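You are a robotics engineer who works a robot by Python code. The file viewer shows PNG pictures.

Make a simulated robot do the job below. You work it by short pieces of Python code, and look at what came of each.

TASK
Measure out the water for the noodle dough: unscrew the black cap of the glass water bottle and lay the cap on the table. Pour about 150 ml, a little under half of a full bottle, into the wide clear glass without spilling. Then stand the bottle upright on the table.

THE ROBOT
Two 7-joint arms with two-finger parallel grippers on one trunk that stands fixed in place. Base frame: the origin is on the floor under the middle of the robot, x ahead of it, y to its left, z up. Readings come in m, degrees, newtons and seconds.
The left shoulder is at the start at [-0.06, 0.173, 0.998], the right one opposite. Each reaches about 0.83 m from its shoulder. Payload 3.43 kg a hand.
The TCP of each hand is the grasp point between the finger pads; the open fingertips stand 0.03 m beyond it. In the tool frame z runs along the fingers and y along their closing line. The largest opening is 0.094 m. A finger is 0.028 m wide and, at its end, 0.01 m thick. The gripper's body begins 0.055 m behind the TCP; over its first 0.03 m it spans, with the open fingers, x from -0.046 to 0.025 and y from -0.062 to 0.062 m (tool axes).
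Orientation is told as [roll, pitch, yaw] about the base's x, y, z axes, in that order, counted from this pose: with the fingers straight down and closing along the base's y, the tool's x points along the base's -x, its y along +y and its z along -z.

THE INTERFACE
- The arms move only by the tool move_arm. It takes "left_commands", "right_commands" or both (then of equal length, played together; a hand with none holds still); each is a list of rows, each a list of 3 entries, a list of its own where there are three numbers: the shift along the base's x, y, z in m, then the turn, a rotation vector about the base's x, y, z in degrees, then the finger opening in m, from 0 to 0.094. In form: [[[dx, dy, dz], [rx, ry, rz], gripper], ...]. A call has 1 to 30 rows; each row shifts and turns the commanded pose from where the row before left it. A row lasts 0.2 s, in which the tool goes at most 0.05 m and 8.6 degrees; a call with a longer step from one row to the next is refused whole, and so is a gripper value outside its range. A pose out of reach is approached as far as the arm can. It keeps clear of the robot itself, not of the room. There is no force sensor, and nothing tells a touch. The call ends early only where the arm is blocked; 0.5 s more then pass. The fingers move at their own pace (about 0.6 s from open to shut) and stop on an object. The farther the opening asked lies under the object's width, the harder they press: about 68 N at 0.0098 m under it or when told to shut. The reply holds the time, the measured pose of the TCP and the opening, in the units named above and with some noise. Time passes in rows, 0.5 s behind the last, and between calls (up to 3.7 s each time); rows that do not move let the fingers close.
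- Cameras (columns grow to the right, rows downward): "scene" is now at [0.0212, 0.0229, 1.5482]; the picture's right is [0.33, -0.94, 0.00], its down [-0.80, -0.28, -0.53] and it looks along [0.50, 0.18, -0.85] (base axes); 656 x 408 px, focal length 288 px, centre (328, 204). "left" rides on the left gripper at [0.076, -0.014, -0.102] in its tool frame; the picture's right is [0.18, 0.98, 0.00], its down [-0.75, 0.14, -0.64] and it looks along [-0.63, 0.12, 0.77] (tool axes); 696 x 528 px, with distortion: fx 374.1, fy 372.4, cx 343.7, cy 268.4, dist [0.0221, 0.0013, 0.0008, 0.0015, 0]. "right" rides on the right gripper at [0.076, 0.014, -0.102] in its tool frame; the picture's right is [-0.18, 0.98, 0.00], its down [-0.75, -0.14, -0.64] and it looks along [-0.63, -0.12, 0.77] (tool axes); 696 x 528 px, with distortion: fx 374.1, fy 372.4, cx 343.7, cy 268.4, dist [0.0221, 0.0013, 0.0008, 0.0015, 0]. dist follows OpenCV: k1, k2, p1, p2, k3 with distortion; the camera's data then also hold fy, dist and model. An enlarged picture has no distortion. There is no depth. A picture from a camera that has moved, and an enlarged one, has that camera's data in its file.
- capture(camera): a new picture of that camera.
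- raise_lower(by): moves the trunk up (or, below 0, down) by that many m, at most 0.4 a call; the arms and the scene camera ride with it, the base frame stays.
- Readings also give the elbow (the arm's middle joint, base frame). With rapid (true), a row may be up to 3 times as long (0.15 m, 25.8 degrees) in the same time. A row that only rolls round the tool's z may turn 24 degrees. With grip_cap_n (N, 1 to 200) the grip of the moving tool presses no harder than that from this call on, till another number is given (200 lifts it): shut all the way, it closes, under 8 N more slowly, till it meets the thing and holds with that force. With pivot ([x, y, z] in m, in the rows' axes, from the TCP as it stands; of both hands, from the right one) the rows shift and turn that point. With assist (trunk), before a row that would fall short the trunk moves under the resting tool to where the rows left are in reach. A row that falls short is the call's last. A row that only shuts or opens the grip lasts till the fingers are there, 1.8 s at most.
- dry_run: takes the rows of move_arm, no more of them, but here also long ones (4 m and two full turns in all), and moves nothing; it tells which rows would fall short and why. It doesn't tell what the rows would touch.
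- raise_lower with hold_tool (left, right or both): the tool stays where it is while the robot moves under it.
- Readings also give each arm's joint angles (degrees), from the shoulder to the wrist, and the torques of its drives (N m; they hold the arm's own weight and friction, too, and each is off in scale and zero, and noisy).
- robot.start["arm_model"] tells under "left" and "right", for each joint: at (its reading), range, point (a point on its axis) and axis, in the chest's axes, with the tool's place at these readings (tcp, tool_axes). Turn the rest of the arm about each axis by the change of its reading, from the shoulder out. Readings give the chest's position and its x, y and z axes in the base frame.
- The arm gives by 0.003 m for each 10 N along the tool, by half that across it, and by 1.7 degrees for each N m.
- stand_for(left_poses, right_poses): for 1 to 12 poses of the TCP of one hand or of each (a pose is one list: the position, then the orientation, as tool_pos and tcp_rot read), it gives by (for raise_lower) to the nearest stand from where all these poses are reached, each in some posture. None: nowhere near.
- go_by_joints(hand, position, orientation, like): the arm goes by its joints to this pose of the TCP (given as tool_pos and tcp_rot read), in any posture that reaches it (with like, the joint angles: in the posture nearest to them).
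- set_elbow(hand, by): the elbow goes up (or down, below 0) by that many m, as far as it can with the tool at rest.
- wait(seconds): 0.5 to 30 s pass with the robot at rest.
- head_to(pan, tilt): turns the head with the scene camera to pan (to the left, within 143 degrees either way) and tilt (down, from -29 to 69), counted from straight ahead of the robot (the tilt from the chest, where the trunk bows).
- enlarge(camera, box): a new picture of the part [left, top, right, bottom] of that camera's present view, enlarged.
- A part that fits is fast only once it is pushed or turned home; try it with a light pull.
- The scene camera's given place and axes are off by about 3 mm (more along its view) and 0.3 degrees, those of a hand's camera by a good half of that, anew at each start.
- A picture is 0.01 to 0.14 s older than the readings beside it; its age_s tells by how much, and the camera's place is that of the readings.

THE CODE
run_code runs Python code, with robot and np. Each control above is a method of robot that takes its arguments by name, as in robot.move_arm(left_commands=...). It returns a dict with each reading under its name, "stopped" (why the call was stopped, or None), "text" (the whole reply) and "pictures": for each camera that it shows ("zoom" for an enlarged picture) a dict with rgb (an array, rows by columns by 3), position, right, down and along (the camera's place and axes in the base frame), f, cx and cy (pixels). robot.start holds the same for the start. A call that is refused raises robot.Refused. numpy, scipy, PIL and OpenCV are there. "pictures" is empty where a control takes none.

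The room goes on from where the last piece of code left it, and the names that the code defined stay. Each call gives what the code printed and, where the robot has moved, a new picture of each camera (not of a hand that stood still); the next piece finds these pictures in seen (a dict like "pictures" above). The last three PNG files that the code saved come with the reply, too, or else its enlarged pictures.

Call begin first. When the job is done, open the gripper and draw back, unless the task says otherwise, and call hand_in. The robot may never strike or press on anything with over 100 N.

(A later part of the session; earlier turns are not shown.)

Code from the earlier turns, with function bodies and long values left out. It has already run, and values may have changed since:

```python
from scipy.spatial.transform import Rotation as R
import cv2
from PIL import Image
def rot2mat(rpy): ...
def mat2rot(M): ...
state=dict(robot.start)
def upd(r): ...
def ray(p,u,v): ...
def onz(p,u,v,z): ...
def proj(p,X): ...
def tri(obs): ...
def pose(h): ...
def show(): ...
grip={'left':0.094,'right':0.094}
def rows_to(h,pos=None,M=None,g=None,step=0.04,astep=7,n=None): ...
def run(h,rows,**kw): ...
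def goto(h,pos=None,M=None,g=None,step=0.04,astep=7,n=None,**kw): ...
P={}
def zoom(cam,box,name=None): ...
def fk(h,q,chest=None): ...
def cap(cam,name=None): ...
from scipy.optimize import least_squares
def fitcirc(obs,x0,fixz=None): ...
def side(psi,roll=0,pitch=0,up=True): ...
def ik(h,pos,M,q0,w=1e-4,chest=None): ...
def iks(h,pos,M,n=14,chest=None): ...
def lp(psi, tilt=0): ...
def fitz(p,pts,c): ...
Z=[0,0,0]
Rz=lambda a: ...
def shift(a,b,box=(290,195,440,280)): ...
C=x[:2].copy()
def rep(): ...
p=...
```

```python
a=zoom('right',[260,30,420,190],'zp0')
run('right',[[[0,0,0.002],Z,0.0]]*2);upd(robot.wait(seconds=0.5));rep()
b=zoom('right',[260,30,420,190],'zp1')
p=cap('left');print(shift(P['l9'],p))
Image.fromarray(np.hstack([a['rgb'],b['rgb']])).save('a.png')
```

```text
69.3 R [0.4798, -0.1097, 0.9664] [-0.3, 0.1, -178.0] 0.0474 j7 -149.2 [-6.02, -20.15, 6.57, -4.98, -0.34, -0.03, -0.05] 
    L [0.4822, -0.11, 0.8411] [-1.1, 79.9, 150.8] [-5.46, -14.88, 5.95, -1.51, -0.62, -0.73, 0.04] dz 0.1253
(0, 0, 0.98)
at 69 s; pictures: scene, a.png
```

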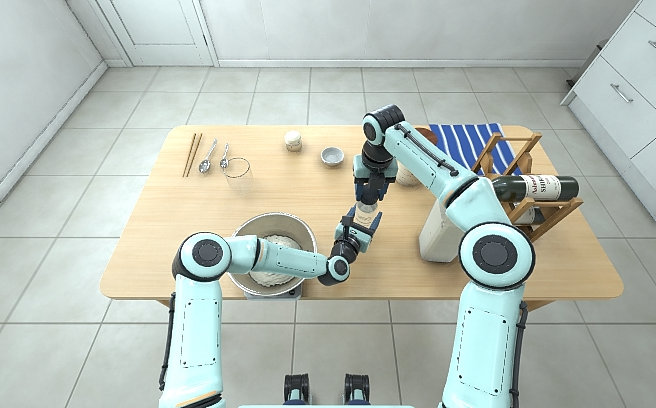

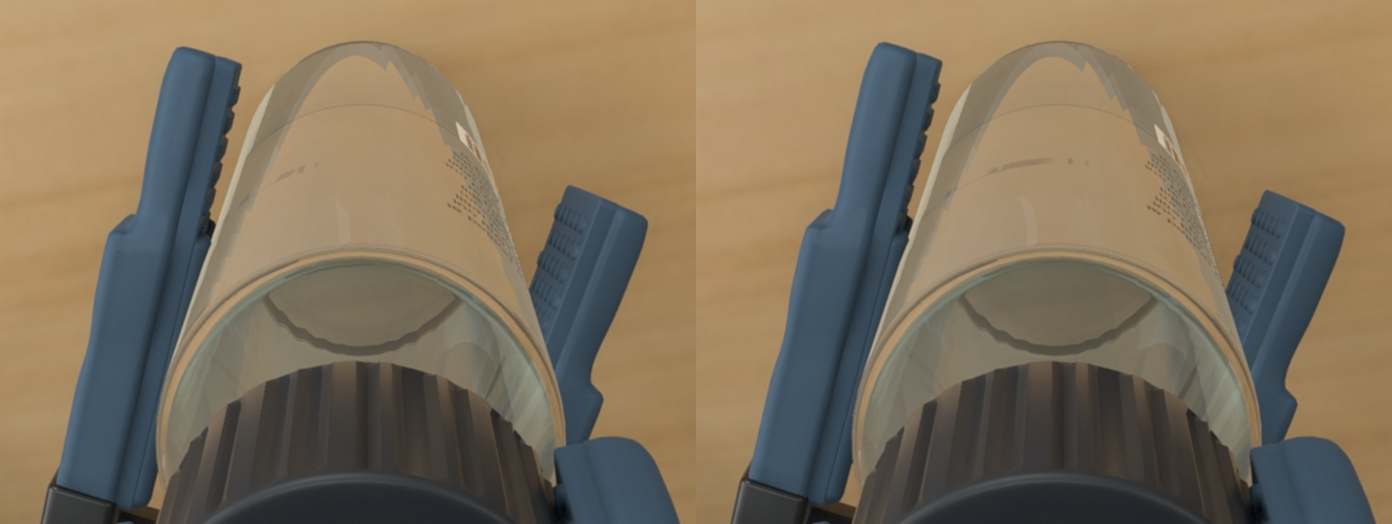

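```python
run('right',[[[0,0,-0.002],Z,0.0]]*2);rep()
run('right',[[Z,Z,0.066]]);rep()
run('right',[[Z,[0,0,-20],0.066]]*16);upd(robot.wait(seconds=0.5));rep()
cap('right','r5')
run('right',[[Z,Z,0.0]]);upd(robot.wait(seconds=0.5));rep()
cap('right','r6')
Image.fromarray(np.hstack([P['r5']['rgb'],P['r6']['rgb']])).save('a.png')
for n in (6,6):
    run('right',[[[0,0,0.00012],[0,0,10],0.0]]*n);rep()
    p=cap('left');print(shift(P['l9'],p))
```

```text
70.4 R [0.4794, -0.11, 0.9666] [-0.3, 0.2, -178.2] 0.0474 j7 -148.9 [-4.46, -14.57, 4.15, -2.82, -0.24, -0.18, 0.01] 
    L [0.4811, -0.1093, 0.8409] [-1.4, 80.2, 150.3] [-5.68, -14.54, 6.39, -1.97, -0.87, -0.86, 0.15] dz 0.1257
71.9 R [0.4796, -0.1097, 0.9662] [-0.3, 0.2, -178.2] 0.0666 j7 -148.9 [-5.8, -16.3, 5.42, -3.68, 0.02, 0.0, -0.08] 
    L [0.4811, -0.1092, 0.8409] [-1.3, 80.2, 150.8] [-5.94, -15.01, 7.03, -1.78, -0.83, -0.77, 0.06] dz 0.1253
76.0 R [0.4796, -0.109, 0.9667] [-0.1, 0.2, -138.0] 0.0666 j7 154.6 [-5.46, -14.78, 2.33, -5.13, -0.05, -0.11, -0.12] 
    L [0.4811, -0.1092, 0.8409] [-1.3, 80.2, 150.8] [-6.51, -15.17, 6.73, -1.44, -0.81, -0.76, 0.05] dz 0.1258
77.4 R [0.4795, -0.1088, 0.9667] [-0.2, 0.2, -138.0] 0.0477 j7 154.6 [-5.18, -15.11, 2.11, -5.73, -0.06, -0.09, -0.08] 
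    L [0.4812, -0.1092, 0.8409] [-1.2, 80.2, 150.7] [-6.06, -15.07, 6.76, -1.77, -0.87, -0.76, 0.07] dz 0.1258
79.1 R [0.4797, -0.1089, 0.9671] [-0.1, 0.0, -78.2] 0.0477 j7 98.1 [-5.43, -14.75, 2.7, -5.29, 0.01, -0.01, -0.01] 
    L [0.4811, -0.1092, 0.8409] [-1.2, 80.2, 150.7] [-6.28, -15.19, 7.18, -1.55, -0.82, -0.72, 0.09] dz 0.1262
(0, 0, 0.96)
80.8 R [0.4797, -0.1091, 0.9677] [-0.1, -0.2, -17.8] 0.0477 j7 41.9 [-5.12, -15.68, 3.81, -4.17, 0.19, 0.34, -0.11] 
    L [0.4807, -0.1092, 0.8409] [-1.9, 80.3, 150.0] [-6.25, -15.88, 6.89, -1.83, -0.6, -0.69, 0.13] dz 0.1268
(0, 0, 0.96)
at 81 s; pictures: scene, right, a.png
```

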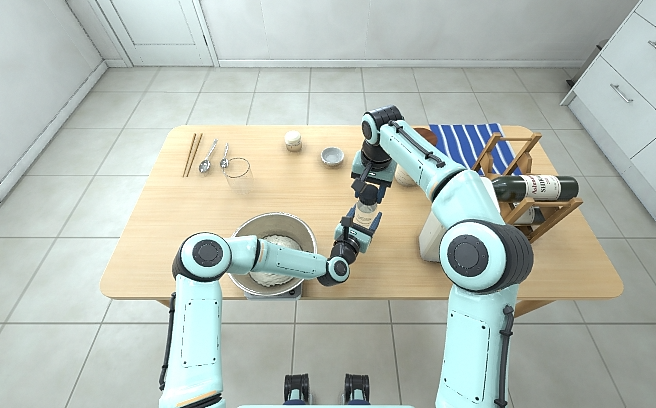

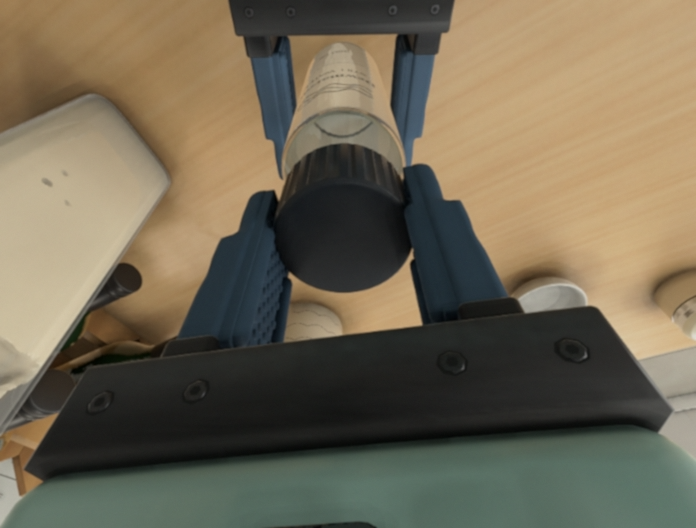

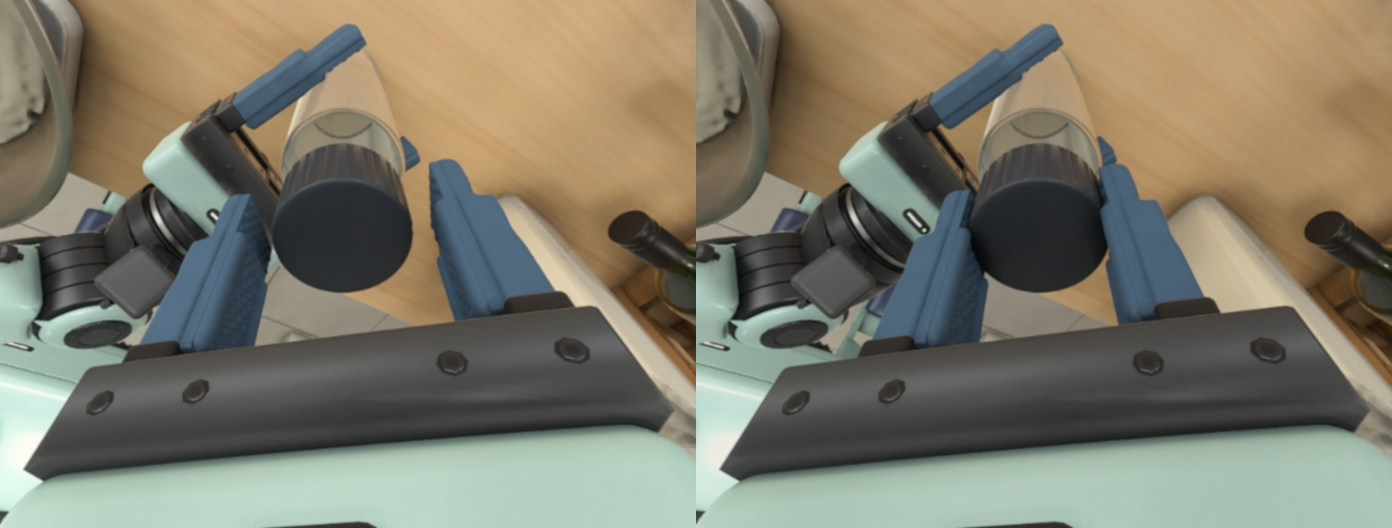

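```python
for n in (8,7):
    run('right',[[[0,0,0.00011],[0,0,10],0.0]]*n);rep()
    p=cap('left');print(shift(P['l9'],p))
a=zoom('right',[260,30,420,190],'zp0')
run('right',[[[0,0,0.002],Z,0.0]]*2);upd(robot.wait(seconds=0.5));rep()
b=zoom('right',[260,30,420,190],'zp1')
Image.fromarray(np.hstack([a['rgb'],b['rgb']])).save('a.png')
```

```text
82.9 R [0.4808, -0.1094, 0.9689] [-0.1, 0.2, 62.0] 0.0477 j7 -34.0 [-5.5, -15.96, 3.8, -4.37, -0.24, 0.17, -0.08] 
    L [0.4809, -0.1093, 0.8408] [-1.9, 80.4, 150.1] [-6.18, -15.3, 6.98, -1.76, -0.73, -0.87, 0.09] dz 0.1281
(0, 0, 0.96)
84.6 R [0.4803, -0.1096, 0.9706] [-0.3, -0.1, 132.3] 0.0477 j7 -100.9 [-5.3, -15.55, 5.15, -3.86, -0.14, 0.02, -0.07] 
    L [0.4807, -0.1096, 0.8408] [0.1, 80.2, 152.0] [-5.99, -15.62, 6.88, -2.35, -1.02, -1.14, -0.01] dz 0.1298
(1, -1, 0.95)
85.9 R [0.4792, -0.1089, 0.9735] [-0.3, -0.1, 132.2] 0.0477 j7 -101.0 [-5.22, -15.82, 4.76, -3.73, -0.04, -0.08, -0.07] 
    L [0.4807, -0.1095, 0.8408] [0.2, 80.2, 152.1] [-6.06, -16.18, 6.87, -2.09, -0.89, -1.08, -0.1] dz 0.1327
at 86 s; pictures: scene, right, a.png
```

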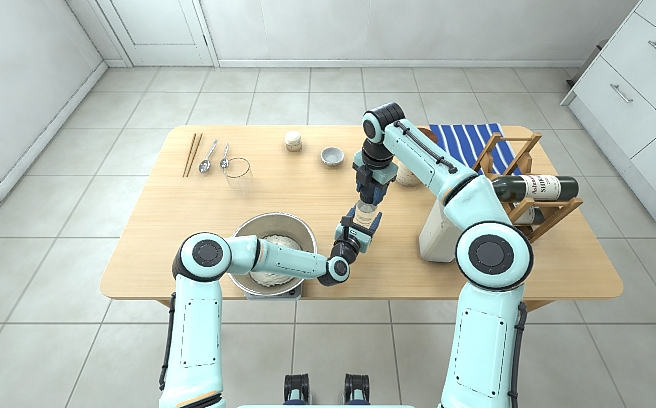

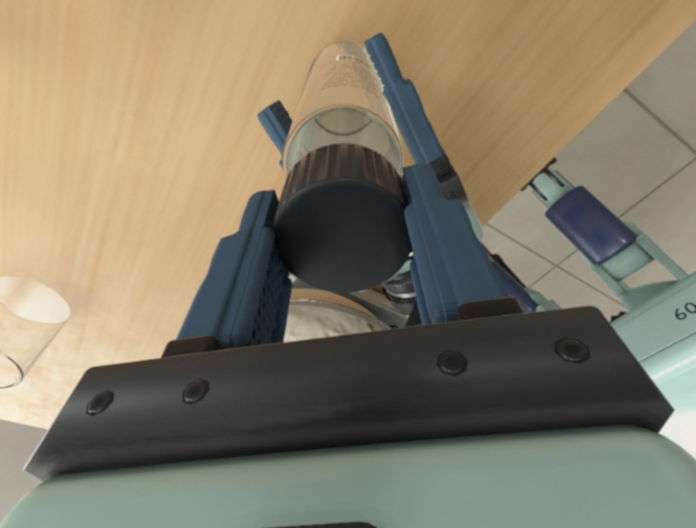

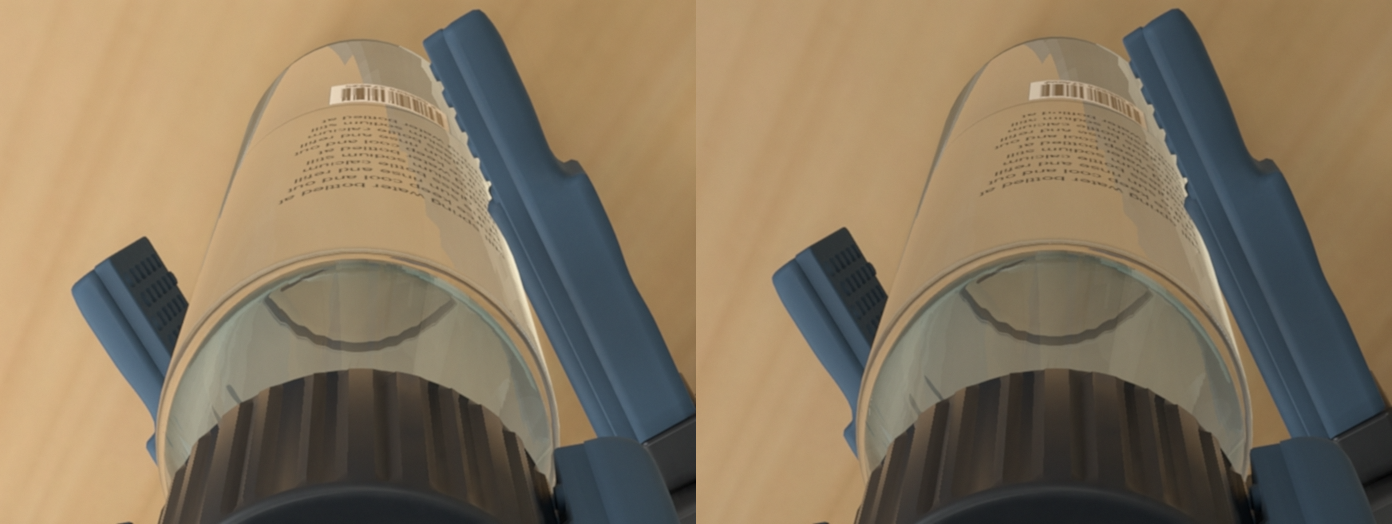

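```python
run('right',[[[0,0,0.002],Z,0.0]]*3);rep()
if state['right_joint torques'][1]>-19:
    run('right',[[[0,0,0.006],Z,0.0]]*8);upd(robot.wait(seconds=0.5));rep()
p=cap('left');print(shift(P['l9'],p))
zoom('scene',[335,160,405,230])
```

```text
87.0 R [0.4809, -0.1101, 0.9794] [-0.3, -0.1, 132.2] 0.0477 j7 -101.4 [-5.85, -16.19, 4.74, -4.12, -0.01, 0.04, -0.09] 
    L [0.4807, -0.1095, 0.8408] [0.2, 80.2, 152.1] [-5.67, -15.5, 6.89, -2.04, -0.94, -1.01, -0.05] dz 0.1386
89.5 R [0.4786, -0.1102, 1.0277] [-0.3, -0.1, 132.2] 0.0477 j7 -104.4 [-5.43, -16.06, 4.41, -3.55, -0.03, -0.06, -0.05] 
    L [0.4807, -0.1095, 0.8408] [0.2, 80.3, 152.1] [-5.91, -15.91, 6.86, -2.01, -0.9, -1.02, -0.07] dz 0.1869
(1, -1, 0.95)
at 90 s; pictures: scene, right, 149_zoom.png
```

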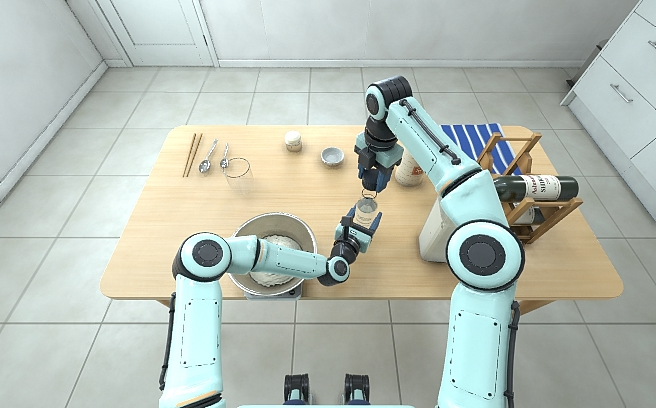

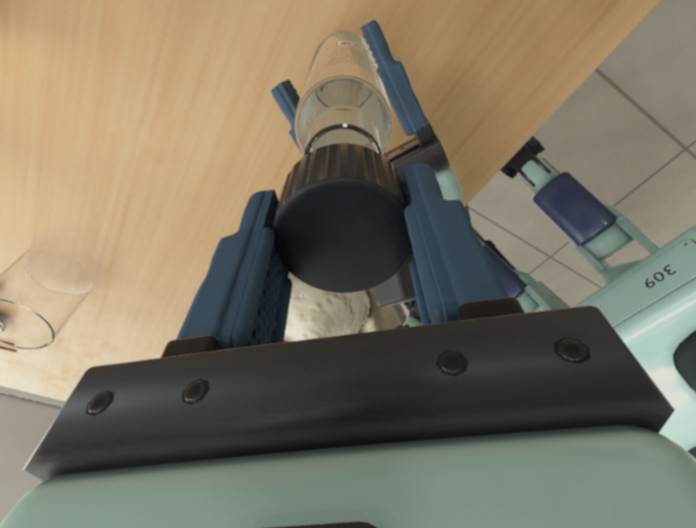

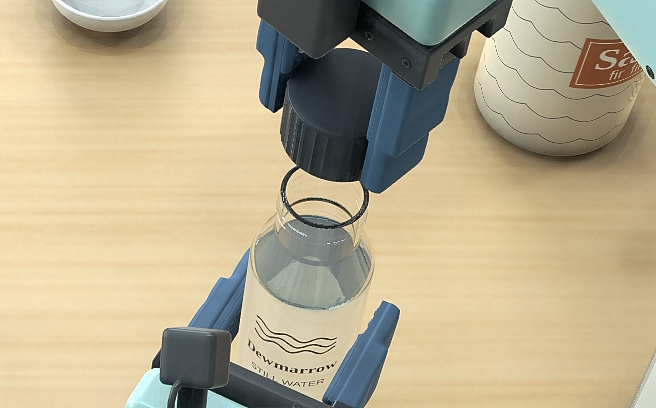

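```python
run('right',[[[0,0,0.02],Z,0.0]]*3)
run('right',[[[-0.005,-0.01,0],[0,0,-7],0.0]]*10)
upd(robot.wait(seconds=0.5));show()
p=cap('right','r7');c=proj(p,[[*C,0.956],[*C,0.74]]);print(c)
zoom('scene',[335,170,405,235],'zm1')
```

```text
left [0.4807, -0.1095, 0.8408] [0.0, 80.3, 152.0] 0.0605 [9.9, 67.5, 40.7, 107.2, -7.6, -59.3, 122.0] elbow [0.2531, 0.2382, 1.0333]
right [0.4307, -0.2083, 1.0872] [-0.1, 0.3, 62.1] 0.0477 [8.4, 25.8, 34.3, 60.0, -36.5, 96.7, -45.2] elbow [0.147, -0.2766, 1.232]
t 93.6 chest [-0.0896, 0.0011, 1.0022] [-0.275, 0.06]
[[372.44658401 261.55318108]
 [362.42480433 153.89521948]]
at 94 s; pictures: scene, right, 155_zoom.png
```

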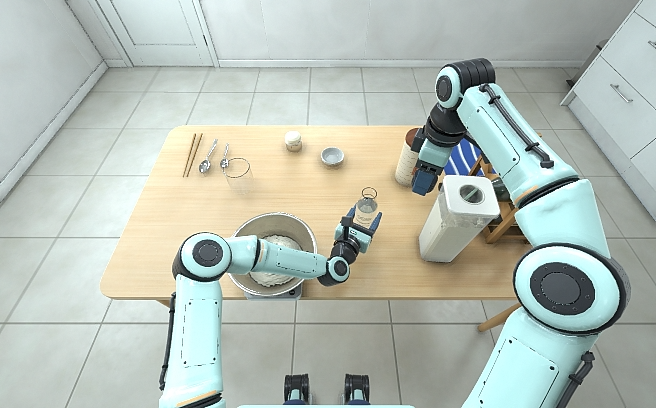

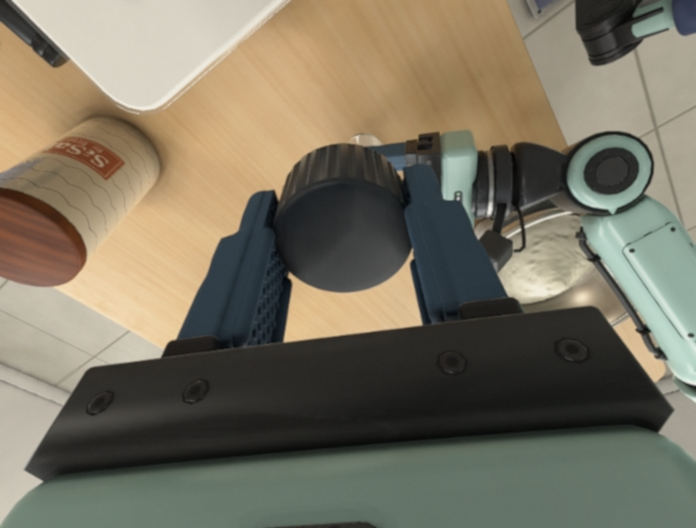

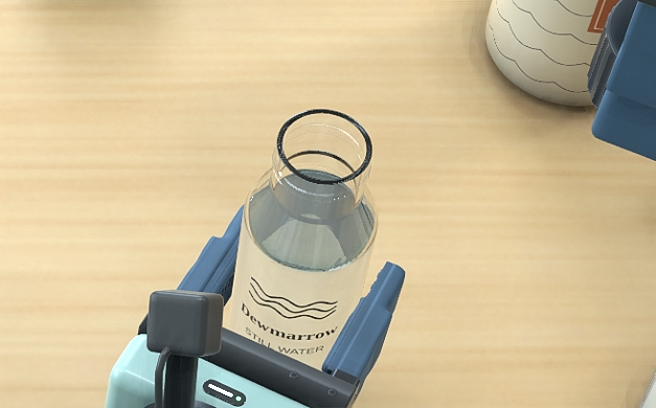

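```python
print('mouth outer',fitz(P['zm1'],[(277,147),(373,147),(326,109),(324,185)],C))
print('mouth inner',fitz(P['zm1'],[(282,147),(368,147),(326,114),(324,180)],C))
pLg,MLg=pose('left')
axis_t=MLg.T@np.array([0,0,1.]); print(axis_t)
base_t=MLg.T@(np.array([*C,0.742])-pLg); print(base_t)
def ease(rows_or_dp,rv,n,g):
    s=np.linspace(0,1,n+1);s=0.5-0.5*np.cos(np.pi*s);ds=np.diff(s)
    return [[(np.array(rows_or_dp)*k).tolist(),(np.array(rv)*k).tolist(),g] for k in ds]
def glide(h,pos=None,M=None,n=12,g=None,dry=False,**kw):
    p0,M0=pose(h)
    dp=np.zeros(3) if pos is None else np.array(pos)-p0
    rv=np.zeros(3) if M is None else R.from_matrix(M@M0.T).as_rotvec(degrees=True)
    rows=ease(dp,rv,n,grip[h] if g is None else g)
    t=robot.dry_run(**{h+'_commands':rows})['text']
    if 'every row' not in t or dry:
        print(t); return None
    return run(h,rows,**kw)
run('left',ease([0,0,0.008],Z,4,0.0));p=cap('left');s=shift(P['l9'],p);print(s)
if abs(s[1])<4:
    glide('left',[0.485,-0.10,0.95],None,n=10);p=cap('left');print(shift(P['l9'],p))
    glide('left',[0.56,0.14,0.98],Rz(23)@MLg,n=20);p=cap('left');print(shift(P['l9'],p))
show()
```

```text
mouth outer (array([0.9523, 0.0199]), np.float64(0.002))
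mouth inner (array([0.9522, 0.0176]), np.float64(0.0022))
[ 0.98570347  0.         -0.16848938]
[-9.74172562e-02  9.38943126e-05  1.64726858e-02]
(1, -1, 0.95)
(1, -1, 0.89)
(1, -1, 0.91)
left [0.562, 0.1402, 0.9804] [0.3, 80.2, 175.7] 0.0605 [29.4, 37.6, 46.7, 108.6, 9.8, -47.4, 126.5] elbow [0.1694, 0.3342, 1.1636]
right [0.4312, -0.2085, 1.0875] [-0.1, 0.3, 62.1] 0.0477 [8.3, 25.9, 34.3, 59.7, -36.5, 96.9, -45.3] elbow [0.1465, -0.2711, 1.2275]
t 101.4 chest [-0.0896, 0.0013, 1.0015] [-0.275, 0.06]
at 101 s; pictures: scene, left
```

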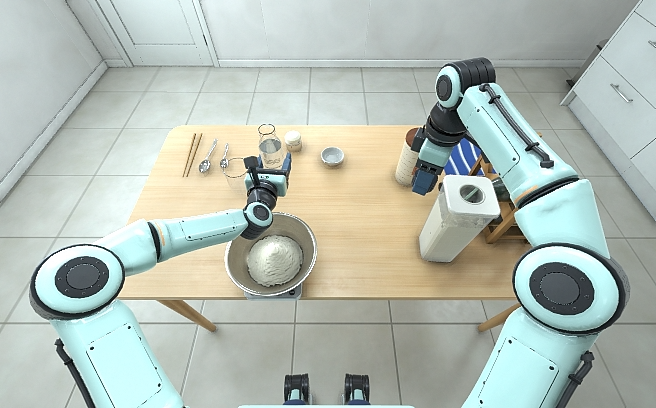

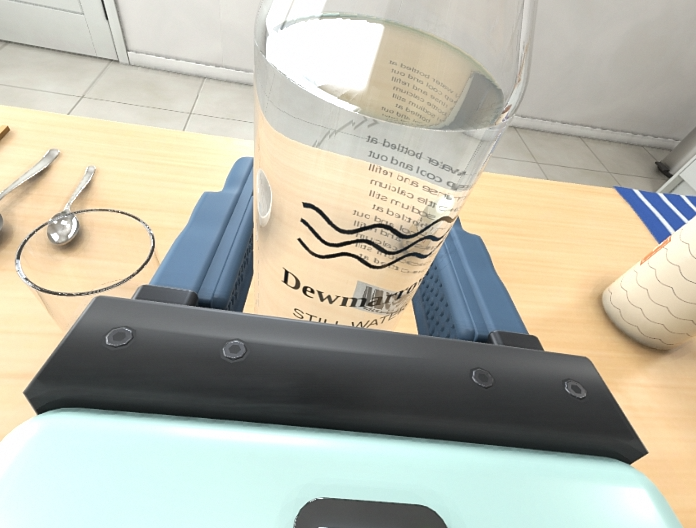

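```python
K=np.array([0.47,-0.085])
glide('right',[*K,1.03],rot2mat([0,0,10]),n=12);show()
glide('right',[*K,0.86],rot2mat([0,0,10]),n=10);show();cap('right','r8')
glide('right',[*K,0.79],rot2mat([0,0,10]),n=8);upd(robot.wait(seconds=0.5));show();cap('right','r9')
print(fk('right',state['right_joint angles'])[2].round(3));print(state['right_joint torques'])
```

```text
left [0.5619, 0.14, 0.9803] [0.3, 80.2, 175.6] 0.0605 [29.4, 37.6, 46.7, 108.7, 9.7, -47.4, 126.5] elbow [0.1694, 0.3342, 1.1636]
right [0.4696, -0.0862, 1.0306] [-0.2, -0.1, 9.7] 0.0477 [-10.0, 39.2, 23.9, 53.2, -36.6, 92.1, 17.2] elbow [0.1942, -0.1978, 1.1976]
t 104.5 chest [-0.0896, 0.0013, 1.0015] [-0.275, 0.06]
left [0.5619, 0.1399, 0.9804] [0.3, 80.2, 175.6] 0.0605 [29.4, 37.8, 46.6, 108.8, 9.6, -47.6, 126.5] elbow [0.1718, 0.3331, 1.1649]
right [0.4693, -0.0852, 0.8583] [-0.2, -0.1, 9.7] 0.0477 [-1.8, 45.6, 21.9, 73.3, -41.0, 66.9, 23.8] elbow [0.2199, -0.2242, 1.1572]
t 107.0 chest [-0.0883, 0.0005, 1.0031] [-0.275, 0.06]
left [0.5619, 0.1399, 0.9803] [0.3, 80.2, 175.6] 0.0605 [29.4, 37.8, 46.6, 108.8, 9.6, -47.6, 126.5] elbow [0.1718, 0.3331, 1.1649]
right [0.4697, -0.0859, 0.7901] [0.5, -0.1, 10.3] 0.0477 [-0.4, 51.3, 19.3, 74.8, -43.1, 58.9, 24.5] elbow [0.2354, -0.2201, 1.126]
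t 109.4 chest [-0.0884, 0.0005, 1.0031] [-0.275, 0.06]
[[-0.081 -0.119  0.852]
 [-0.059 -0.173  0.999]
 [ 0.024 -0.193  1.044]
 [ 0.236 -0.22   1.126]
 [ 0.328 -0.186  1.1  ]
 [ 0.47  -0.086  0.996]
 [ 0.47  -0.086  0.926]]
[-5.57, -16.59, 4.4, -3.78, 0.0, -0.03, -0.07]
at 109 s; pictures: scene, right
```

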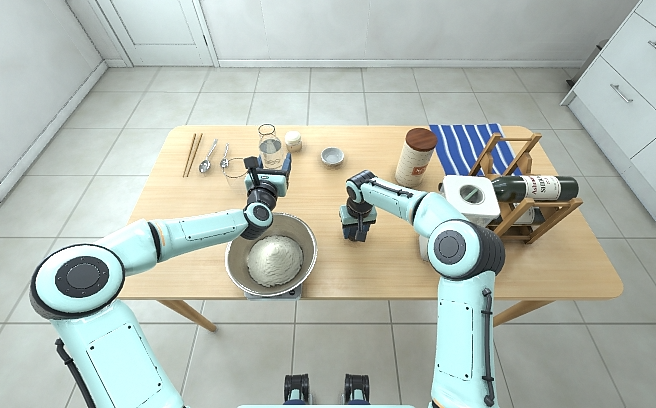

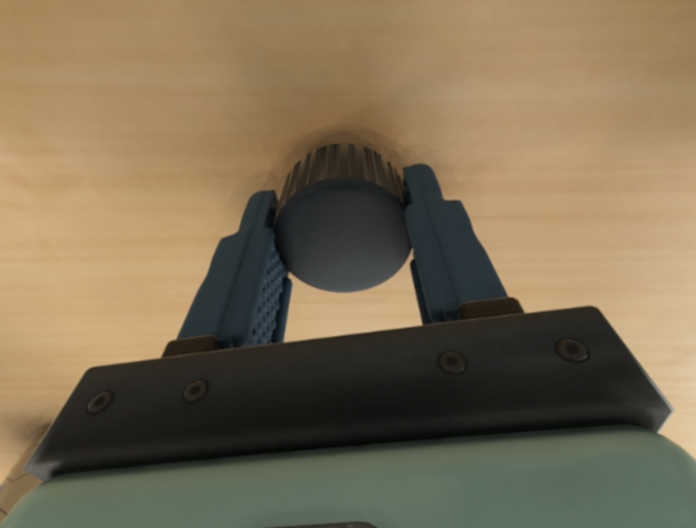

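```python
zprev=state['right_tool_pos'][2];zc=zprev
run('right',[[[0,0,-0.002],Z,0.0]]*3);zc-=0.006
print(round(zc,4),state['right_tool_pos'],state['right_joint torques']);t0=state['right_joint torques'][1]
for i in range(9):
    run('right',[[[0,0,-0.002],Z,0.0]]);zc-=0.002
    print(round(zc,4),state['right_tool_pos'],state['right_joint torques'])
    if state['right_joint torques'][1]>t0+2.5 or state['right_tool_pos'][2]-zc>0.0025: break
```

```text
0.7841 [0.4702, -0.0858, 0.7839] [-5.63, -16.43, 4.36, -4.06, -0.07, -0.13, -0.05]
0.7821 [0.47, -0.0867, 0.783] [-5.73, -16.24, 4.24, -3.81, -0.08, -0.14, -0.03]
0.7801 [0.4715, -0.0845, 0.7815] [-5.76, -16.22, 4.02, -3.71, -0.1, -0.16, -0.04]
0.7781 [0.4703, -0.0857, 0.7789] [-5.88, -15.95, 4.39, -4.09, 0.08, 0.04, -0.09]
0.7761 [0.4697, -0.0852, 0.7782] [-5.36, -16.3, 4.26, -3.69, -0.07, -0.12, -0.02]
0.7741 [0.4703, -0.0841, 0.7746] [-5.74, -16.1, 4.11, -4.06, -0.05, -0.13, -0.02]
0.7721 [0.4702, -0.0841, 0.7744] [-5.36, -14.29, 3.55, -2.65, 0.01, -0.08, -0.01]
0.7701 [0.4702, -0.084, 0.7744] [-3.49, -12.44, 3.06, -2.56, 0.13, -0.12, -0.11]
at 114 s; pictures: scene, right
```

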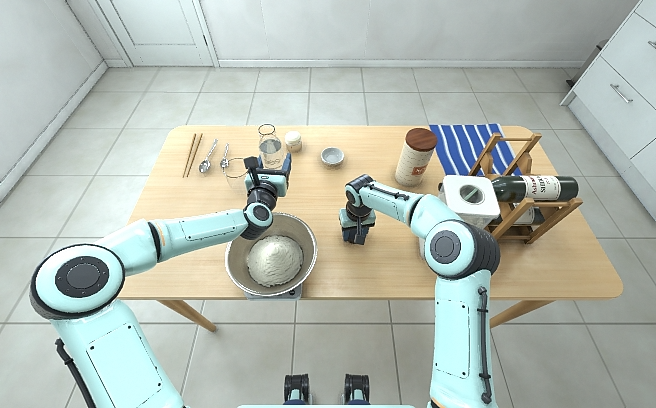

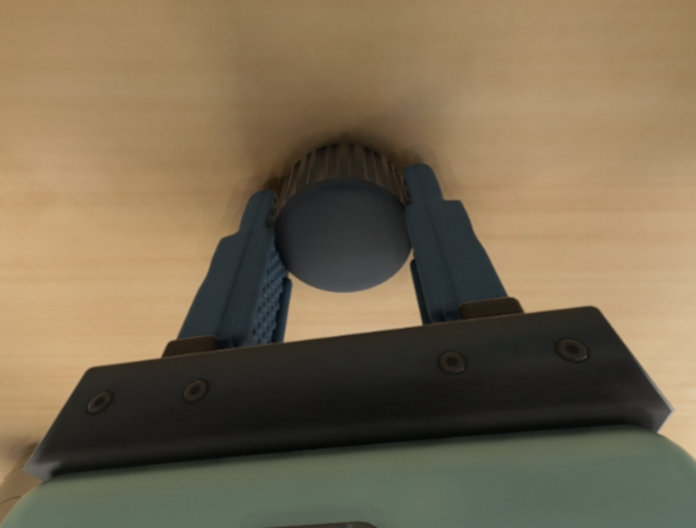

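```python
run('right',[[[0,0,0.0035],Z,0.0]])
run('right',[[Z,Z,0.075]])
run('right',ease([0,0,0.14],Z,10,0.075));run('right',[[Z,Z,0.094]]);show()
cap('right','r10')
```

```text
left [0.5619, 0.1399, 0.9804] [0.3, 80.2, 175.6] 0.0605 [29.4, 37.7, 46.7, 108.7, 9.7, -47.5, 126.5] elbow [0.1677, 0.3343, 1.1612]
right [0.47, -0.0842, 0.9141] [0.3, 0.0, 10.4] 0.0943 [-3.4, 42.0, 23.4, 69.5, -38.6, 73.9, 21.3] elbow [0.2082, -0.2205, 1.1756]
t 118.1 chest [-0.0888, 0.0003, 1.0016] [-0.275, 0.06]
at 118 s; pictures: scene, right
```

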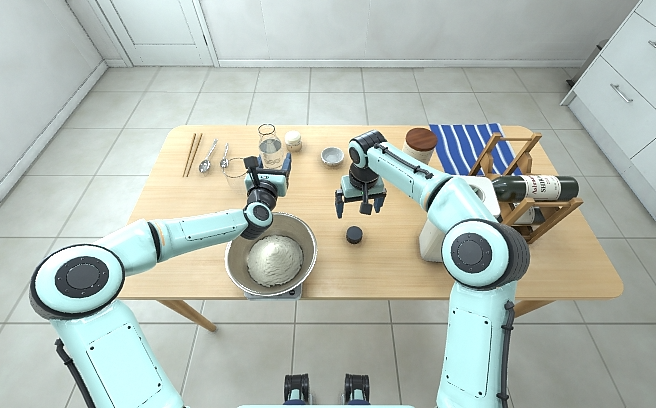

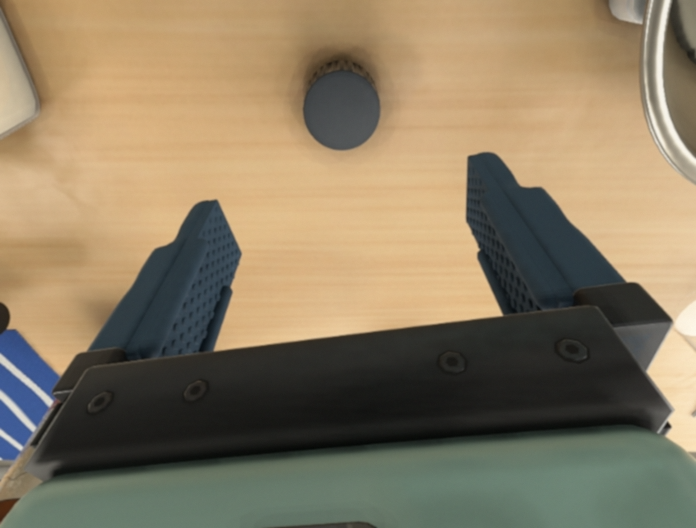

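```python
pR,MR=pose('right');pc=P['r10']
ct=MR.T@(np.array(pc['position'])-pR);CT=MR.T@np.stack([pc['right'],pc['down'],pc['along']],1);print(ct,CT.round(3))
def campose(cpos,yaw,elev):
    a=np.array([np.cos(np.radians(yaw))*np.cos(np.radians(elev)),np.sin(np.radians(yaw))*np.cos(np.radians(elev)),np.sin(np.radians(elev))])
    dn=np.array([0,0,1.])-a*a[2];dn/=np.linalg.norm(dn);rt=np.cross(dn,a)
    M=R.from_matrix(np.stack([rt,dn,a],1)@np.linalg.inv(CT)).as_matrix()
    return np.array(cpos)-M@ct,M
pos,M=campose([0.48,-0.15,1.0],74,10);print(pos,mat2rot(M))
q,e=ik('right',pos,M,np.array(state['right_joint angles']));print(q.round(),e,fk('right',q)[2].round(3))
glide('right',[0.48,-0.07,1.03],rot2mat([0,0,40]),n=10)
glide('right',pos,M,n=18);upd(robot.wait(seconds=0.5));show()
p=cap('right','r11');pL,ML=pose('left');print(proj(p,[pL+ML@base_t,pL+ML@(base_t+axis_t*0.212)]))
```

```text
[ 0.07711386  0.01356803 -0.10183035] [[-0.185 -0.753 -0.632]
 [ 0.983 -0.142 -0.118]
 [-0.001 -0.643  0.766]]
[ 0.51432477 -0.02737853  1.01690694] [-17.80449414 -58.33057568  94.60313889]
[ 28.  47.  62.  74.  -9.  47. -77.] 8.818309984353542e-07 [[-0.081 -0.119  0.85 ]
 [-0.059 -0.173  0.997]
 [ 0.01  -0.227  1.038]
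 [ 0.195 -0.327  1.127]
 [ 0.293 -0.303  1.136]
 [ 0.465 -0.198  1.119]
 [ 0.482 -0.14   1.084]]
left [0.5619, 0.1399, 0.9803] [0.3, 80.2, 175.6] 0.0605 [29.4, 37.6, 46.7, 108.7, 9.8, -47.4, 126.5] elbow [0.1677, 0.3343, 1.1612]
right [0.513, -0.0253, 1.0174] [-18.6, -58.3, 94.9] 0.0943 [30.0, 49.5, 67.9, 74.4, -17.2, 47.1, -71.9] elbow [0.1961, -0.3355, 1.1151]
t 124.9 chest [-0.089, 0.0003, 1.0012] [-0.275, 0.06]
[[346.18579949  34.30636413]
 [343.08642858 313.19191161]]
at 125 s; pictures: scene, right
```

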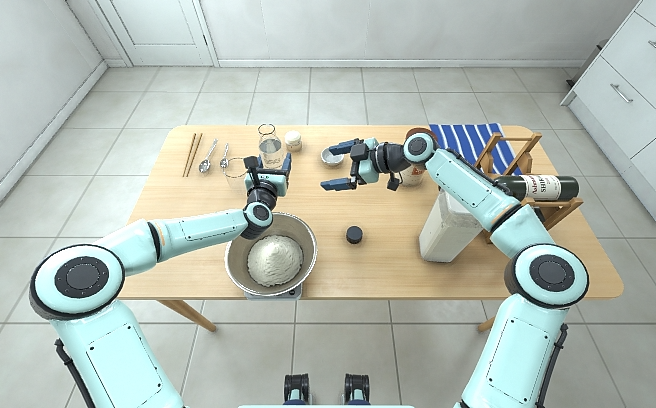

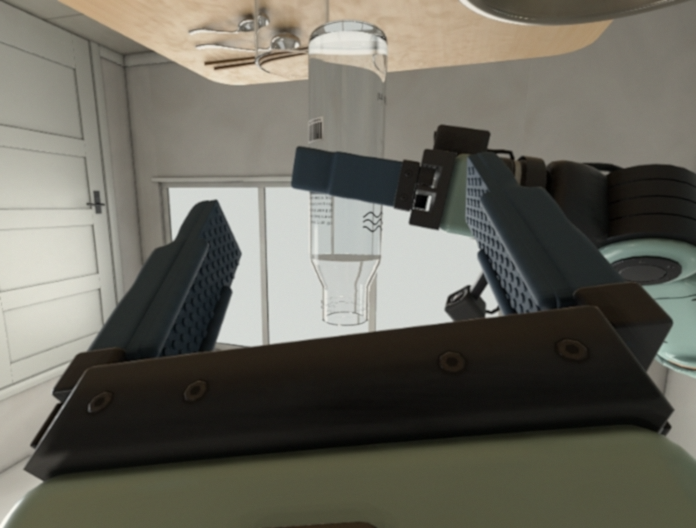

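```python
def rect(p,c,hw,z0,z1,s=8000,name=None,ticks=True,contrast=False):
    c=np.array(c[:2]);dv=c-np.array(p['position'][:2]);dv/=np.linalg.norm(dv);rt=np.array([dv[1],-dv[0]])
    W=int(2*hw*s);H=int((z1-z0)*s)
    a=(np.arange(W)-W/2)/s;zz=z1-np.arange(H)/s
    A,ZZ=np.meshgrid(a,zz)
    X=np.stack([c[0]+A*rt[0],c[1]+A*rt[1],ZZ],-1).reshape(-1,3)-np.array(p['position'])
    w=X@np.array(p['along']);u=p['cx']+p['f']*(X@np.array(p['right']))/w;v=p['cy']+p.get('fy',p['f'])*(X@np.array(p['down']))/w
    im=cv2.remap(p['rgb'],u.reshape(H,W).astype('f'),v.reshape(H,W).astype('f'),cv2.INTER_CUBIC)
    if contrast:
        lo,hi=np.percentile(im[im>0],[0.5,99.5]);im=np.clip((im.astype(float)-lo)/(hi-lo)*255,0,255).astype(np.uint8)
    if ticks:
        for k in range(int(np.ceil(z0*1000)),int(z1*1000)+1):
            y=int(round((z1-k/1000)*s));L=16 if k%10==0 else 10 if k%5==0 else 5
            cv2.line(im,(0,y),(L,y),(255,0,0),1)
            if k%10==0: cv2.putText(im,str(k),(18,y+4),0,0.4,(255,0,0),1)
        for k in range(-int(hw*1000),int(hw*1000)+1):
            x=int(round(W/2+k/1000*s));L=16 if k%10==0 else 10 if k%5==0 else 5
            cv2.line(im,(x,H-1),(x,H-1-L),(255,0,0),1)
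            if k%10==0: cv2.putText(im,str(k),(x-8,H-20),0,0.4,(255,0,0),1)
    if name: Image.fromarray(im).save(name)
    return im
def zoomat(cam,p,X,half,name=None):
    c=proj(p,[X])[0];return zoom(cam,[int(c[0]-half),int(c[1]-half),int(c[0]+half),int(c[1]+half)],name)
bb=pL+ML@base_t;print(bb,ML@axis_t)
zt=zoom('right',[285,235,405,335],'zt');zb=zoom('right',[288,5,408,105],'zbot')
rect(zt,bb,0.04,1.025,1.105,10000,'a.png');rect(zb,bb,0.04,0.865,0.935,10000,'b.png');print(zt['position'])
```

```text
[0.56153748 0.13974722 0.88150058] [1.81013551e-03 7.45529721e-04 9.99998084e-01]
[ 0.4771 -0.1482  1.0022]
at 125 s; pictures: a.png, b.png
```

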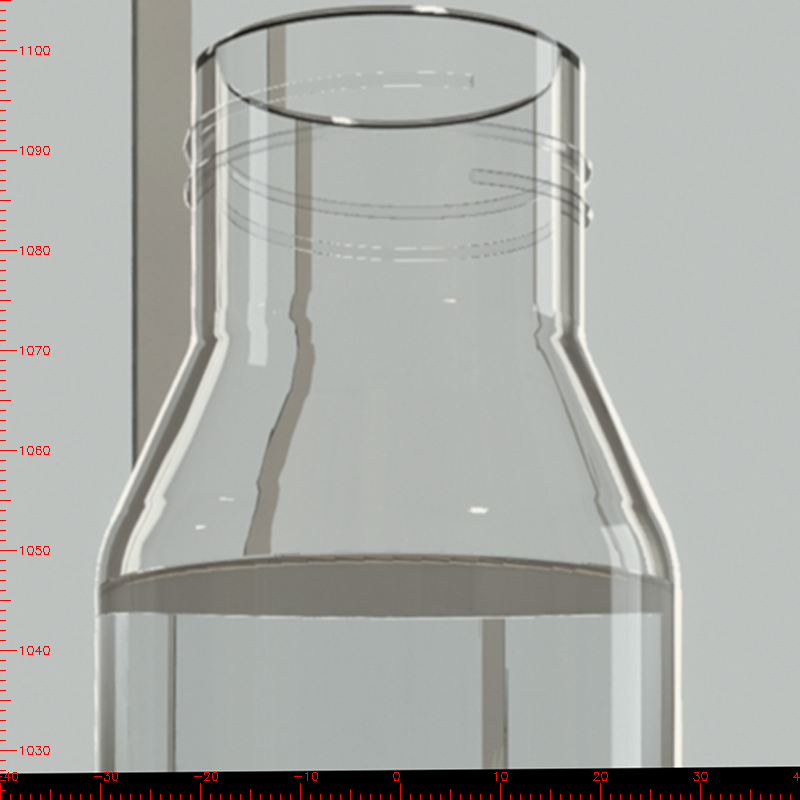

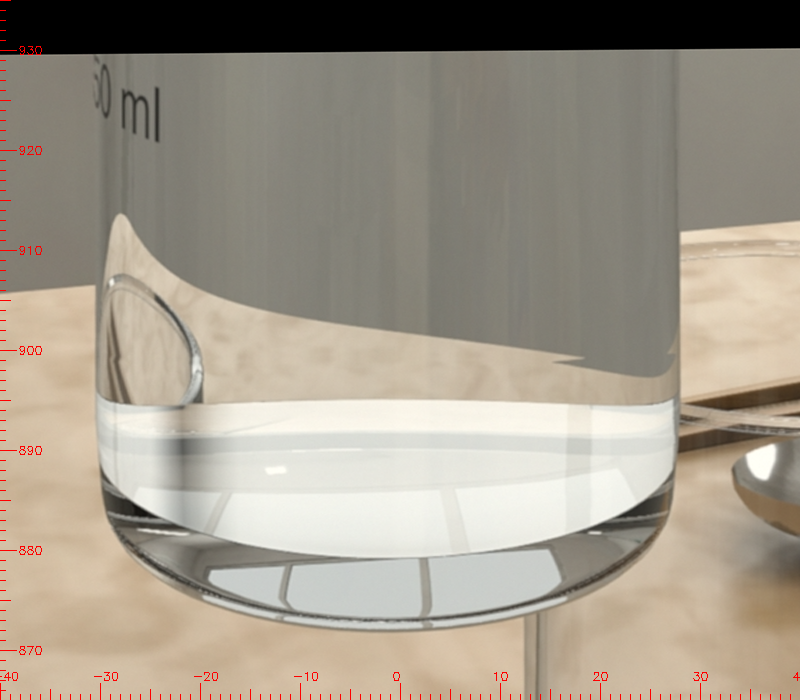

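```python
hs=np.linspace(0,0.2085,2000);rs=np.interp(hs,[0,0.003,0.157,0.163,0.181,0.2085],[0.025,0.0269,0.0269,0.0255,0.0174,0.0174])
def vol_below(tilt,level):  # level: height of surface over the lowest point of the inner lip
    t=np.radians(tilt);zl=hs[-1]*np.cos(t)-rs[-1]*np.sin(t)+level
    a=np.clip((zl-hs*np.cos(t))/np.sin(t)/rs,-1,1)
    return np.sum(rs**2*(np.pi/2+np.arcsin(a)+a*np.sqrt(1-a*a)))*(hs[1]-hs[0])*1e6
for t in (50,55,60,63,66,68,70,72,74,76,77,78,79,80,81,82,83,84,85): print(t,round(vol_below(t,0)),round(vol_below(t,0.001)),round(vol_below(t,0.002)))
G=np.array([0.6494,0.2934])
```

```text
50 400 402 404
55 393 395 398
60 382 385 388
63 374 377 381
66 363 367 371
68 355 359 363
70 344 349 354
72 331 337 342
74 315 322 328
76 295 302 309
77 282 290 298
78 267 276 284
79 250 259 269
80 232 242 251
81 213 223 232
82 194 203 213
83 174 183 193
84 154 164 173
85 134 144 153
at 125 s; pictures: none, as the robot has not moved
```

```python
glide('left',[0.555,0.27,1.01],Rz(30)@MLg,n=12)
glide('left',[0.60,0.42,0.99],Rz(36)@MLg,n=14);p=cap('left','l11');print(shift(P['l9'],p))
pos,M=campose([0.53,-0.06,0.83],71,6);print(pos,mat2rot(M))
q,e=ik('right',pos,M,np.array(state['right_joint angles']));print(q.round(),e,fk('right',q)[2].round(3))
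show()
```

```text
(1, -1, 0.91)
[0.57097823 0.06147884 0.83798348] [-15.37818264 -54.56138879  89.57994914]
[ 13.  72.  53.  56. -24.  38. -76.] 1.0462047959210337e-06 [[-0.081 -0.119  0.851]
 [-0.059 -0.173  0.998]
 [ 0.033 -0.203  1.005]
 [ 0.258 -0.241  1.011]
 [ 0.355 -0.214  0.999]
 [ 0.515 -0.099  0.953]
 [ 0.534 -0.044  0.913]]
left [0.6006, 0.4204, 0.9884] [-0.3, 80.2, -172.2] 0.0605 [52.1, 40.2, 49.7, 83.6, -6.5, -22.6, 137.9] elbow [0.122, 0.4028, 1.1327]
right [0.5134, -0.025, 1.0171] [-18.6, -58.3, 94.9] 0.0943 [30.0, 49.6, 67.8, 74.4, -17.2, 47.0, -72.0] elbow [0.1949, -0.3321, 1.1119]
t 131.0 chest [-0.0887, 0.0005, 1.0019] [-0.275, 0.06]
at 131 s; pictures: scene, left
```

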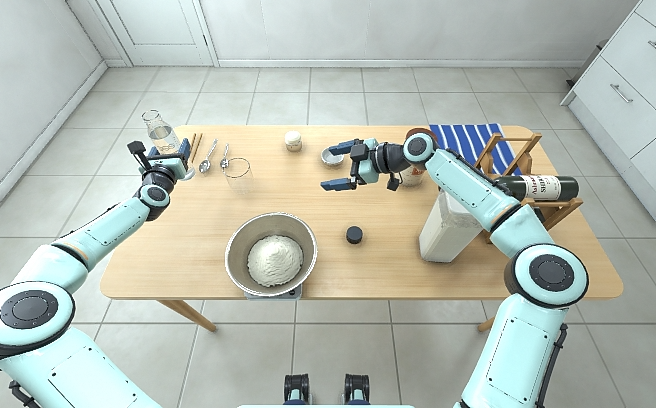

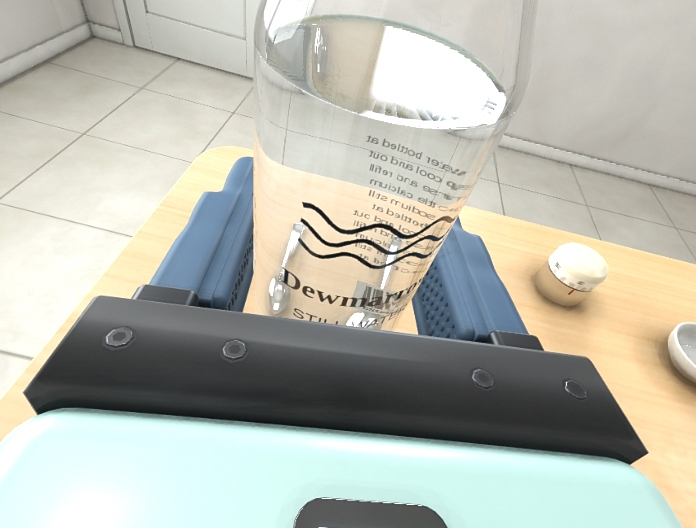

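```python
def gap():
    pts=fk('right',state['right_joint angles'])[2]
    seg=np.vstack([np.linspace(pts[i],pts[i+1],20) for i in range(2,6)])
    lo=np.array([0.37,-0.42,0.74]);hi=np.array([0.505,-0.275,1.005])
    return np.linalg.norm(seg-np.clip(seg,lo,hi),axis=1).min().round(3),pts[3].round(3)
print(gap())
r=upd(robot.set_elbow(hand='right',by=0.09));print(gap());show()
pos,M=campose([0.525,-0.05,0.85],71,3)
p0,M0=pose('right')
glide('right',[pos[0]-0.01,pos[1]-0.01,0.95],M,n=12);print(gap())
if gap()[0]>0.11:
    glide('right',pos,M,n=10);print(gap())
upd(robot.wait(seconds=0.5));show()
```

```text
(np.float64(0.118), array([ 0.198, -0.334,  1.114]))
(np.float64(0.138), array([ 0.181, -0.255,  1.199]))
left [0.6002, 0.4203, 0.9883] [-0.2, 80.2, -172.1] 0.0605 [52.1, 40.0, 49.7, 83.6, -6.4, -22.6, 137.9] elbow [0.122, 0.4028, 1.1327]
right [0.5135, -0.0251, 1.0172] [-18.7, -58.3, 95.0] 0.0943 [0.6, 33.6, 9.4, 74.3, 40.1, 52.6, -106.6] elbow [0.1804, -0.2553, 1.2001]
t 132.9 chest [-0.0889, 0.0006, 1.0013] [-0.275, 0.06]
(np.float64(0.175), array([ 0.229, -0.185,  1.146]))
(np.float64(0.137), array([ 0.252, -0.18 ,  1.089]))
left [0.6002, 0.4202, 0.9885] [-0.2, 80.2, -172.1] 0.0605 [52.1, 40.0, 49.7, 83.6, -6.4, -22.6, 137.9] elbow [0.122, 0.4028, 1.1327]
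right [0.5637, 0.0715, 0.8514] [-13.5, -51.6, 88.0] 0.0943 [-7.0, 59.9, 7.6, 57.5, 32.9, 39.8, -101.7] elbow [0.2523, -0.1785, 1.09]
t 138.4 chest [-0.0889, 0.0005, 1.0013] [-0.275, 0.06]
at 138 s; pictures: scene, right
```

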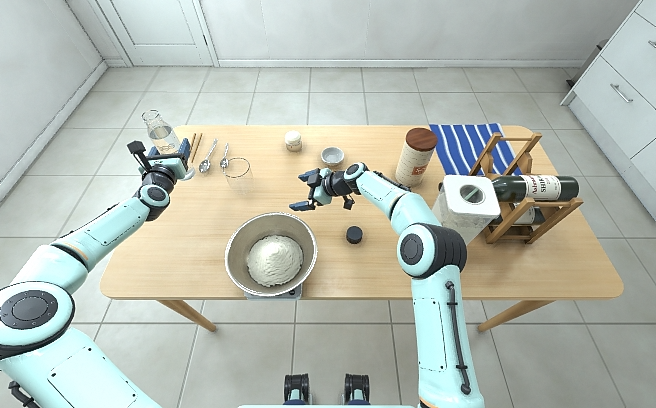

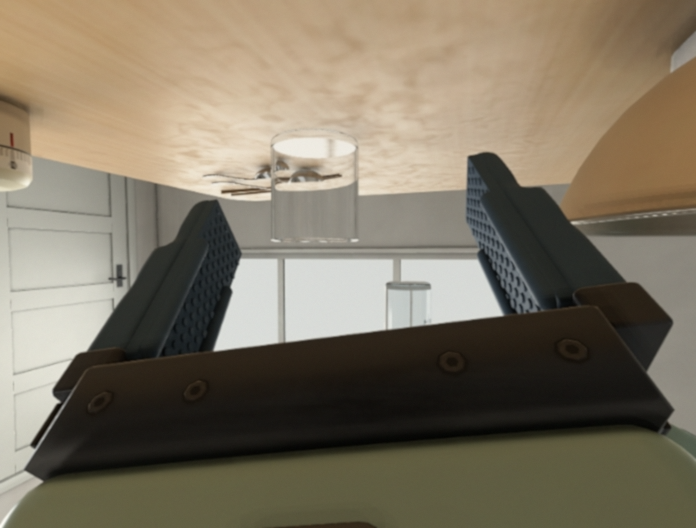

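```python
p=cap('right','r12');print(p['position'])
z=zoom('right',[250,115,380,255],'zg3')
zoom('scene',[190,140,290,205],'zg4')
```

```text
[ 0.5224 -0.0511  0.8516]
at 138 s; pictures: 214_zoom.png, 215_zoom.png
```

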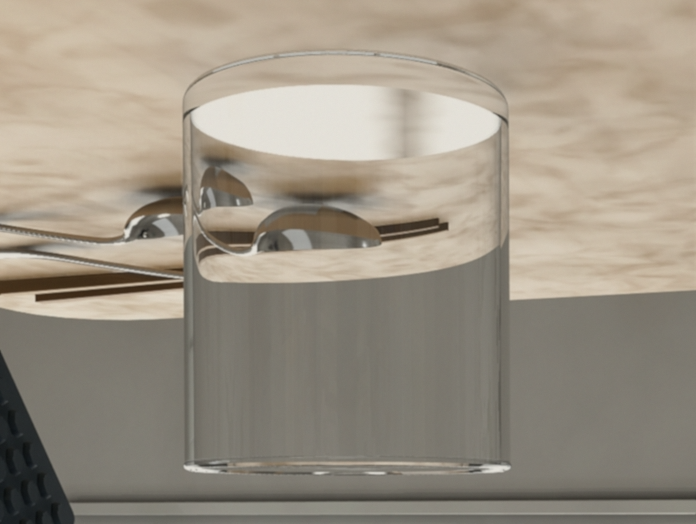

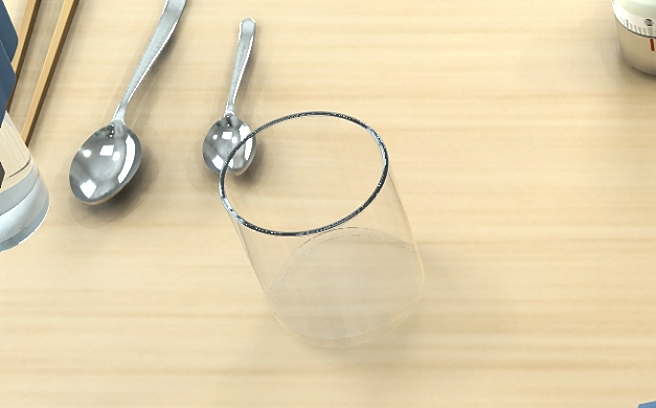

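```python
th=np.linspace(0,2*np.pi,1440)
def circ(c,z,r): return np.stack([c[0]+r*np.cos(th),c[1]+r*np.sin(th),np.full_like(th,z)],1)
def sd(p,c,z,r,pts):
    uv=proj(p,circ(c,z,r)).astype(np.float32)
    return [cv2.pointPolygonTest(uv,(float(u),float(v)),True) for u,v in pts]
def res(x):
    c=x[:2];z=x[2];r=x[3]
    out=sd(P['zg2'],c,z,r,[(196,352),(322,261),(449,355),(322,443),(219,297)])+sd(P['zg4'],c,z,r,[(222,192),(385,163),(320,114),(290,234)])
    uv=proj(P['zg3'],circ(c,z,r+0.001));i,j=uv[:,0].argmin(),uv[:,0].argmax()
    out+= [uv[i,0]-184,uv[j,0]-511,uv[i,1]-468,uv[j,1]-468]
    return out
s=least_squares(res,[.665,.305,.843,.041],diff_step=1e-4,x_scale=0.001);print(s.x.round(4),np.round(s.fun,1))
G=s.x[:2].copy();ZR=s.x[2];RG=s.x[3]
rect(P['zg3'],G,0.05,0.72,0.855,7000,'a.png')
print(fitcirc([(P['zg2'],[(330,74),(250,104),(420,112)])],[.66,.3,.74,.04],0.742))
```

```text
[0.6735 0.2981 0.841  0.0427] [ -0.8  -2.5   5.1   5.5  -3.7 -11.8  12.5   4.   -3.7   6.1   4.6  -2.9
  -2.9]
(array([0.6727, 0.2972, 0.74  , 0.0401]), np.float64(0.0))
at 138 s; pictures: a.png
```

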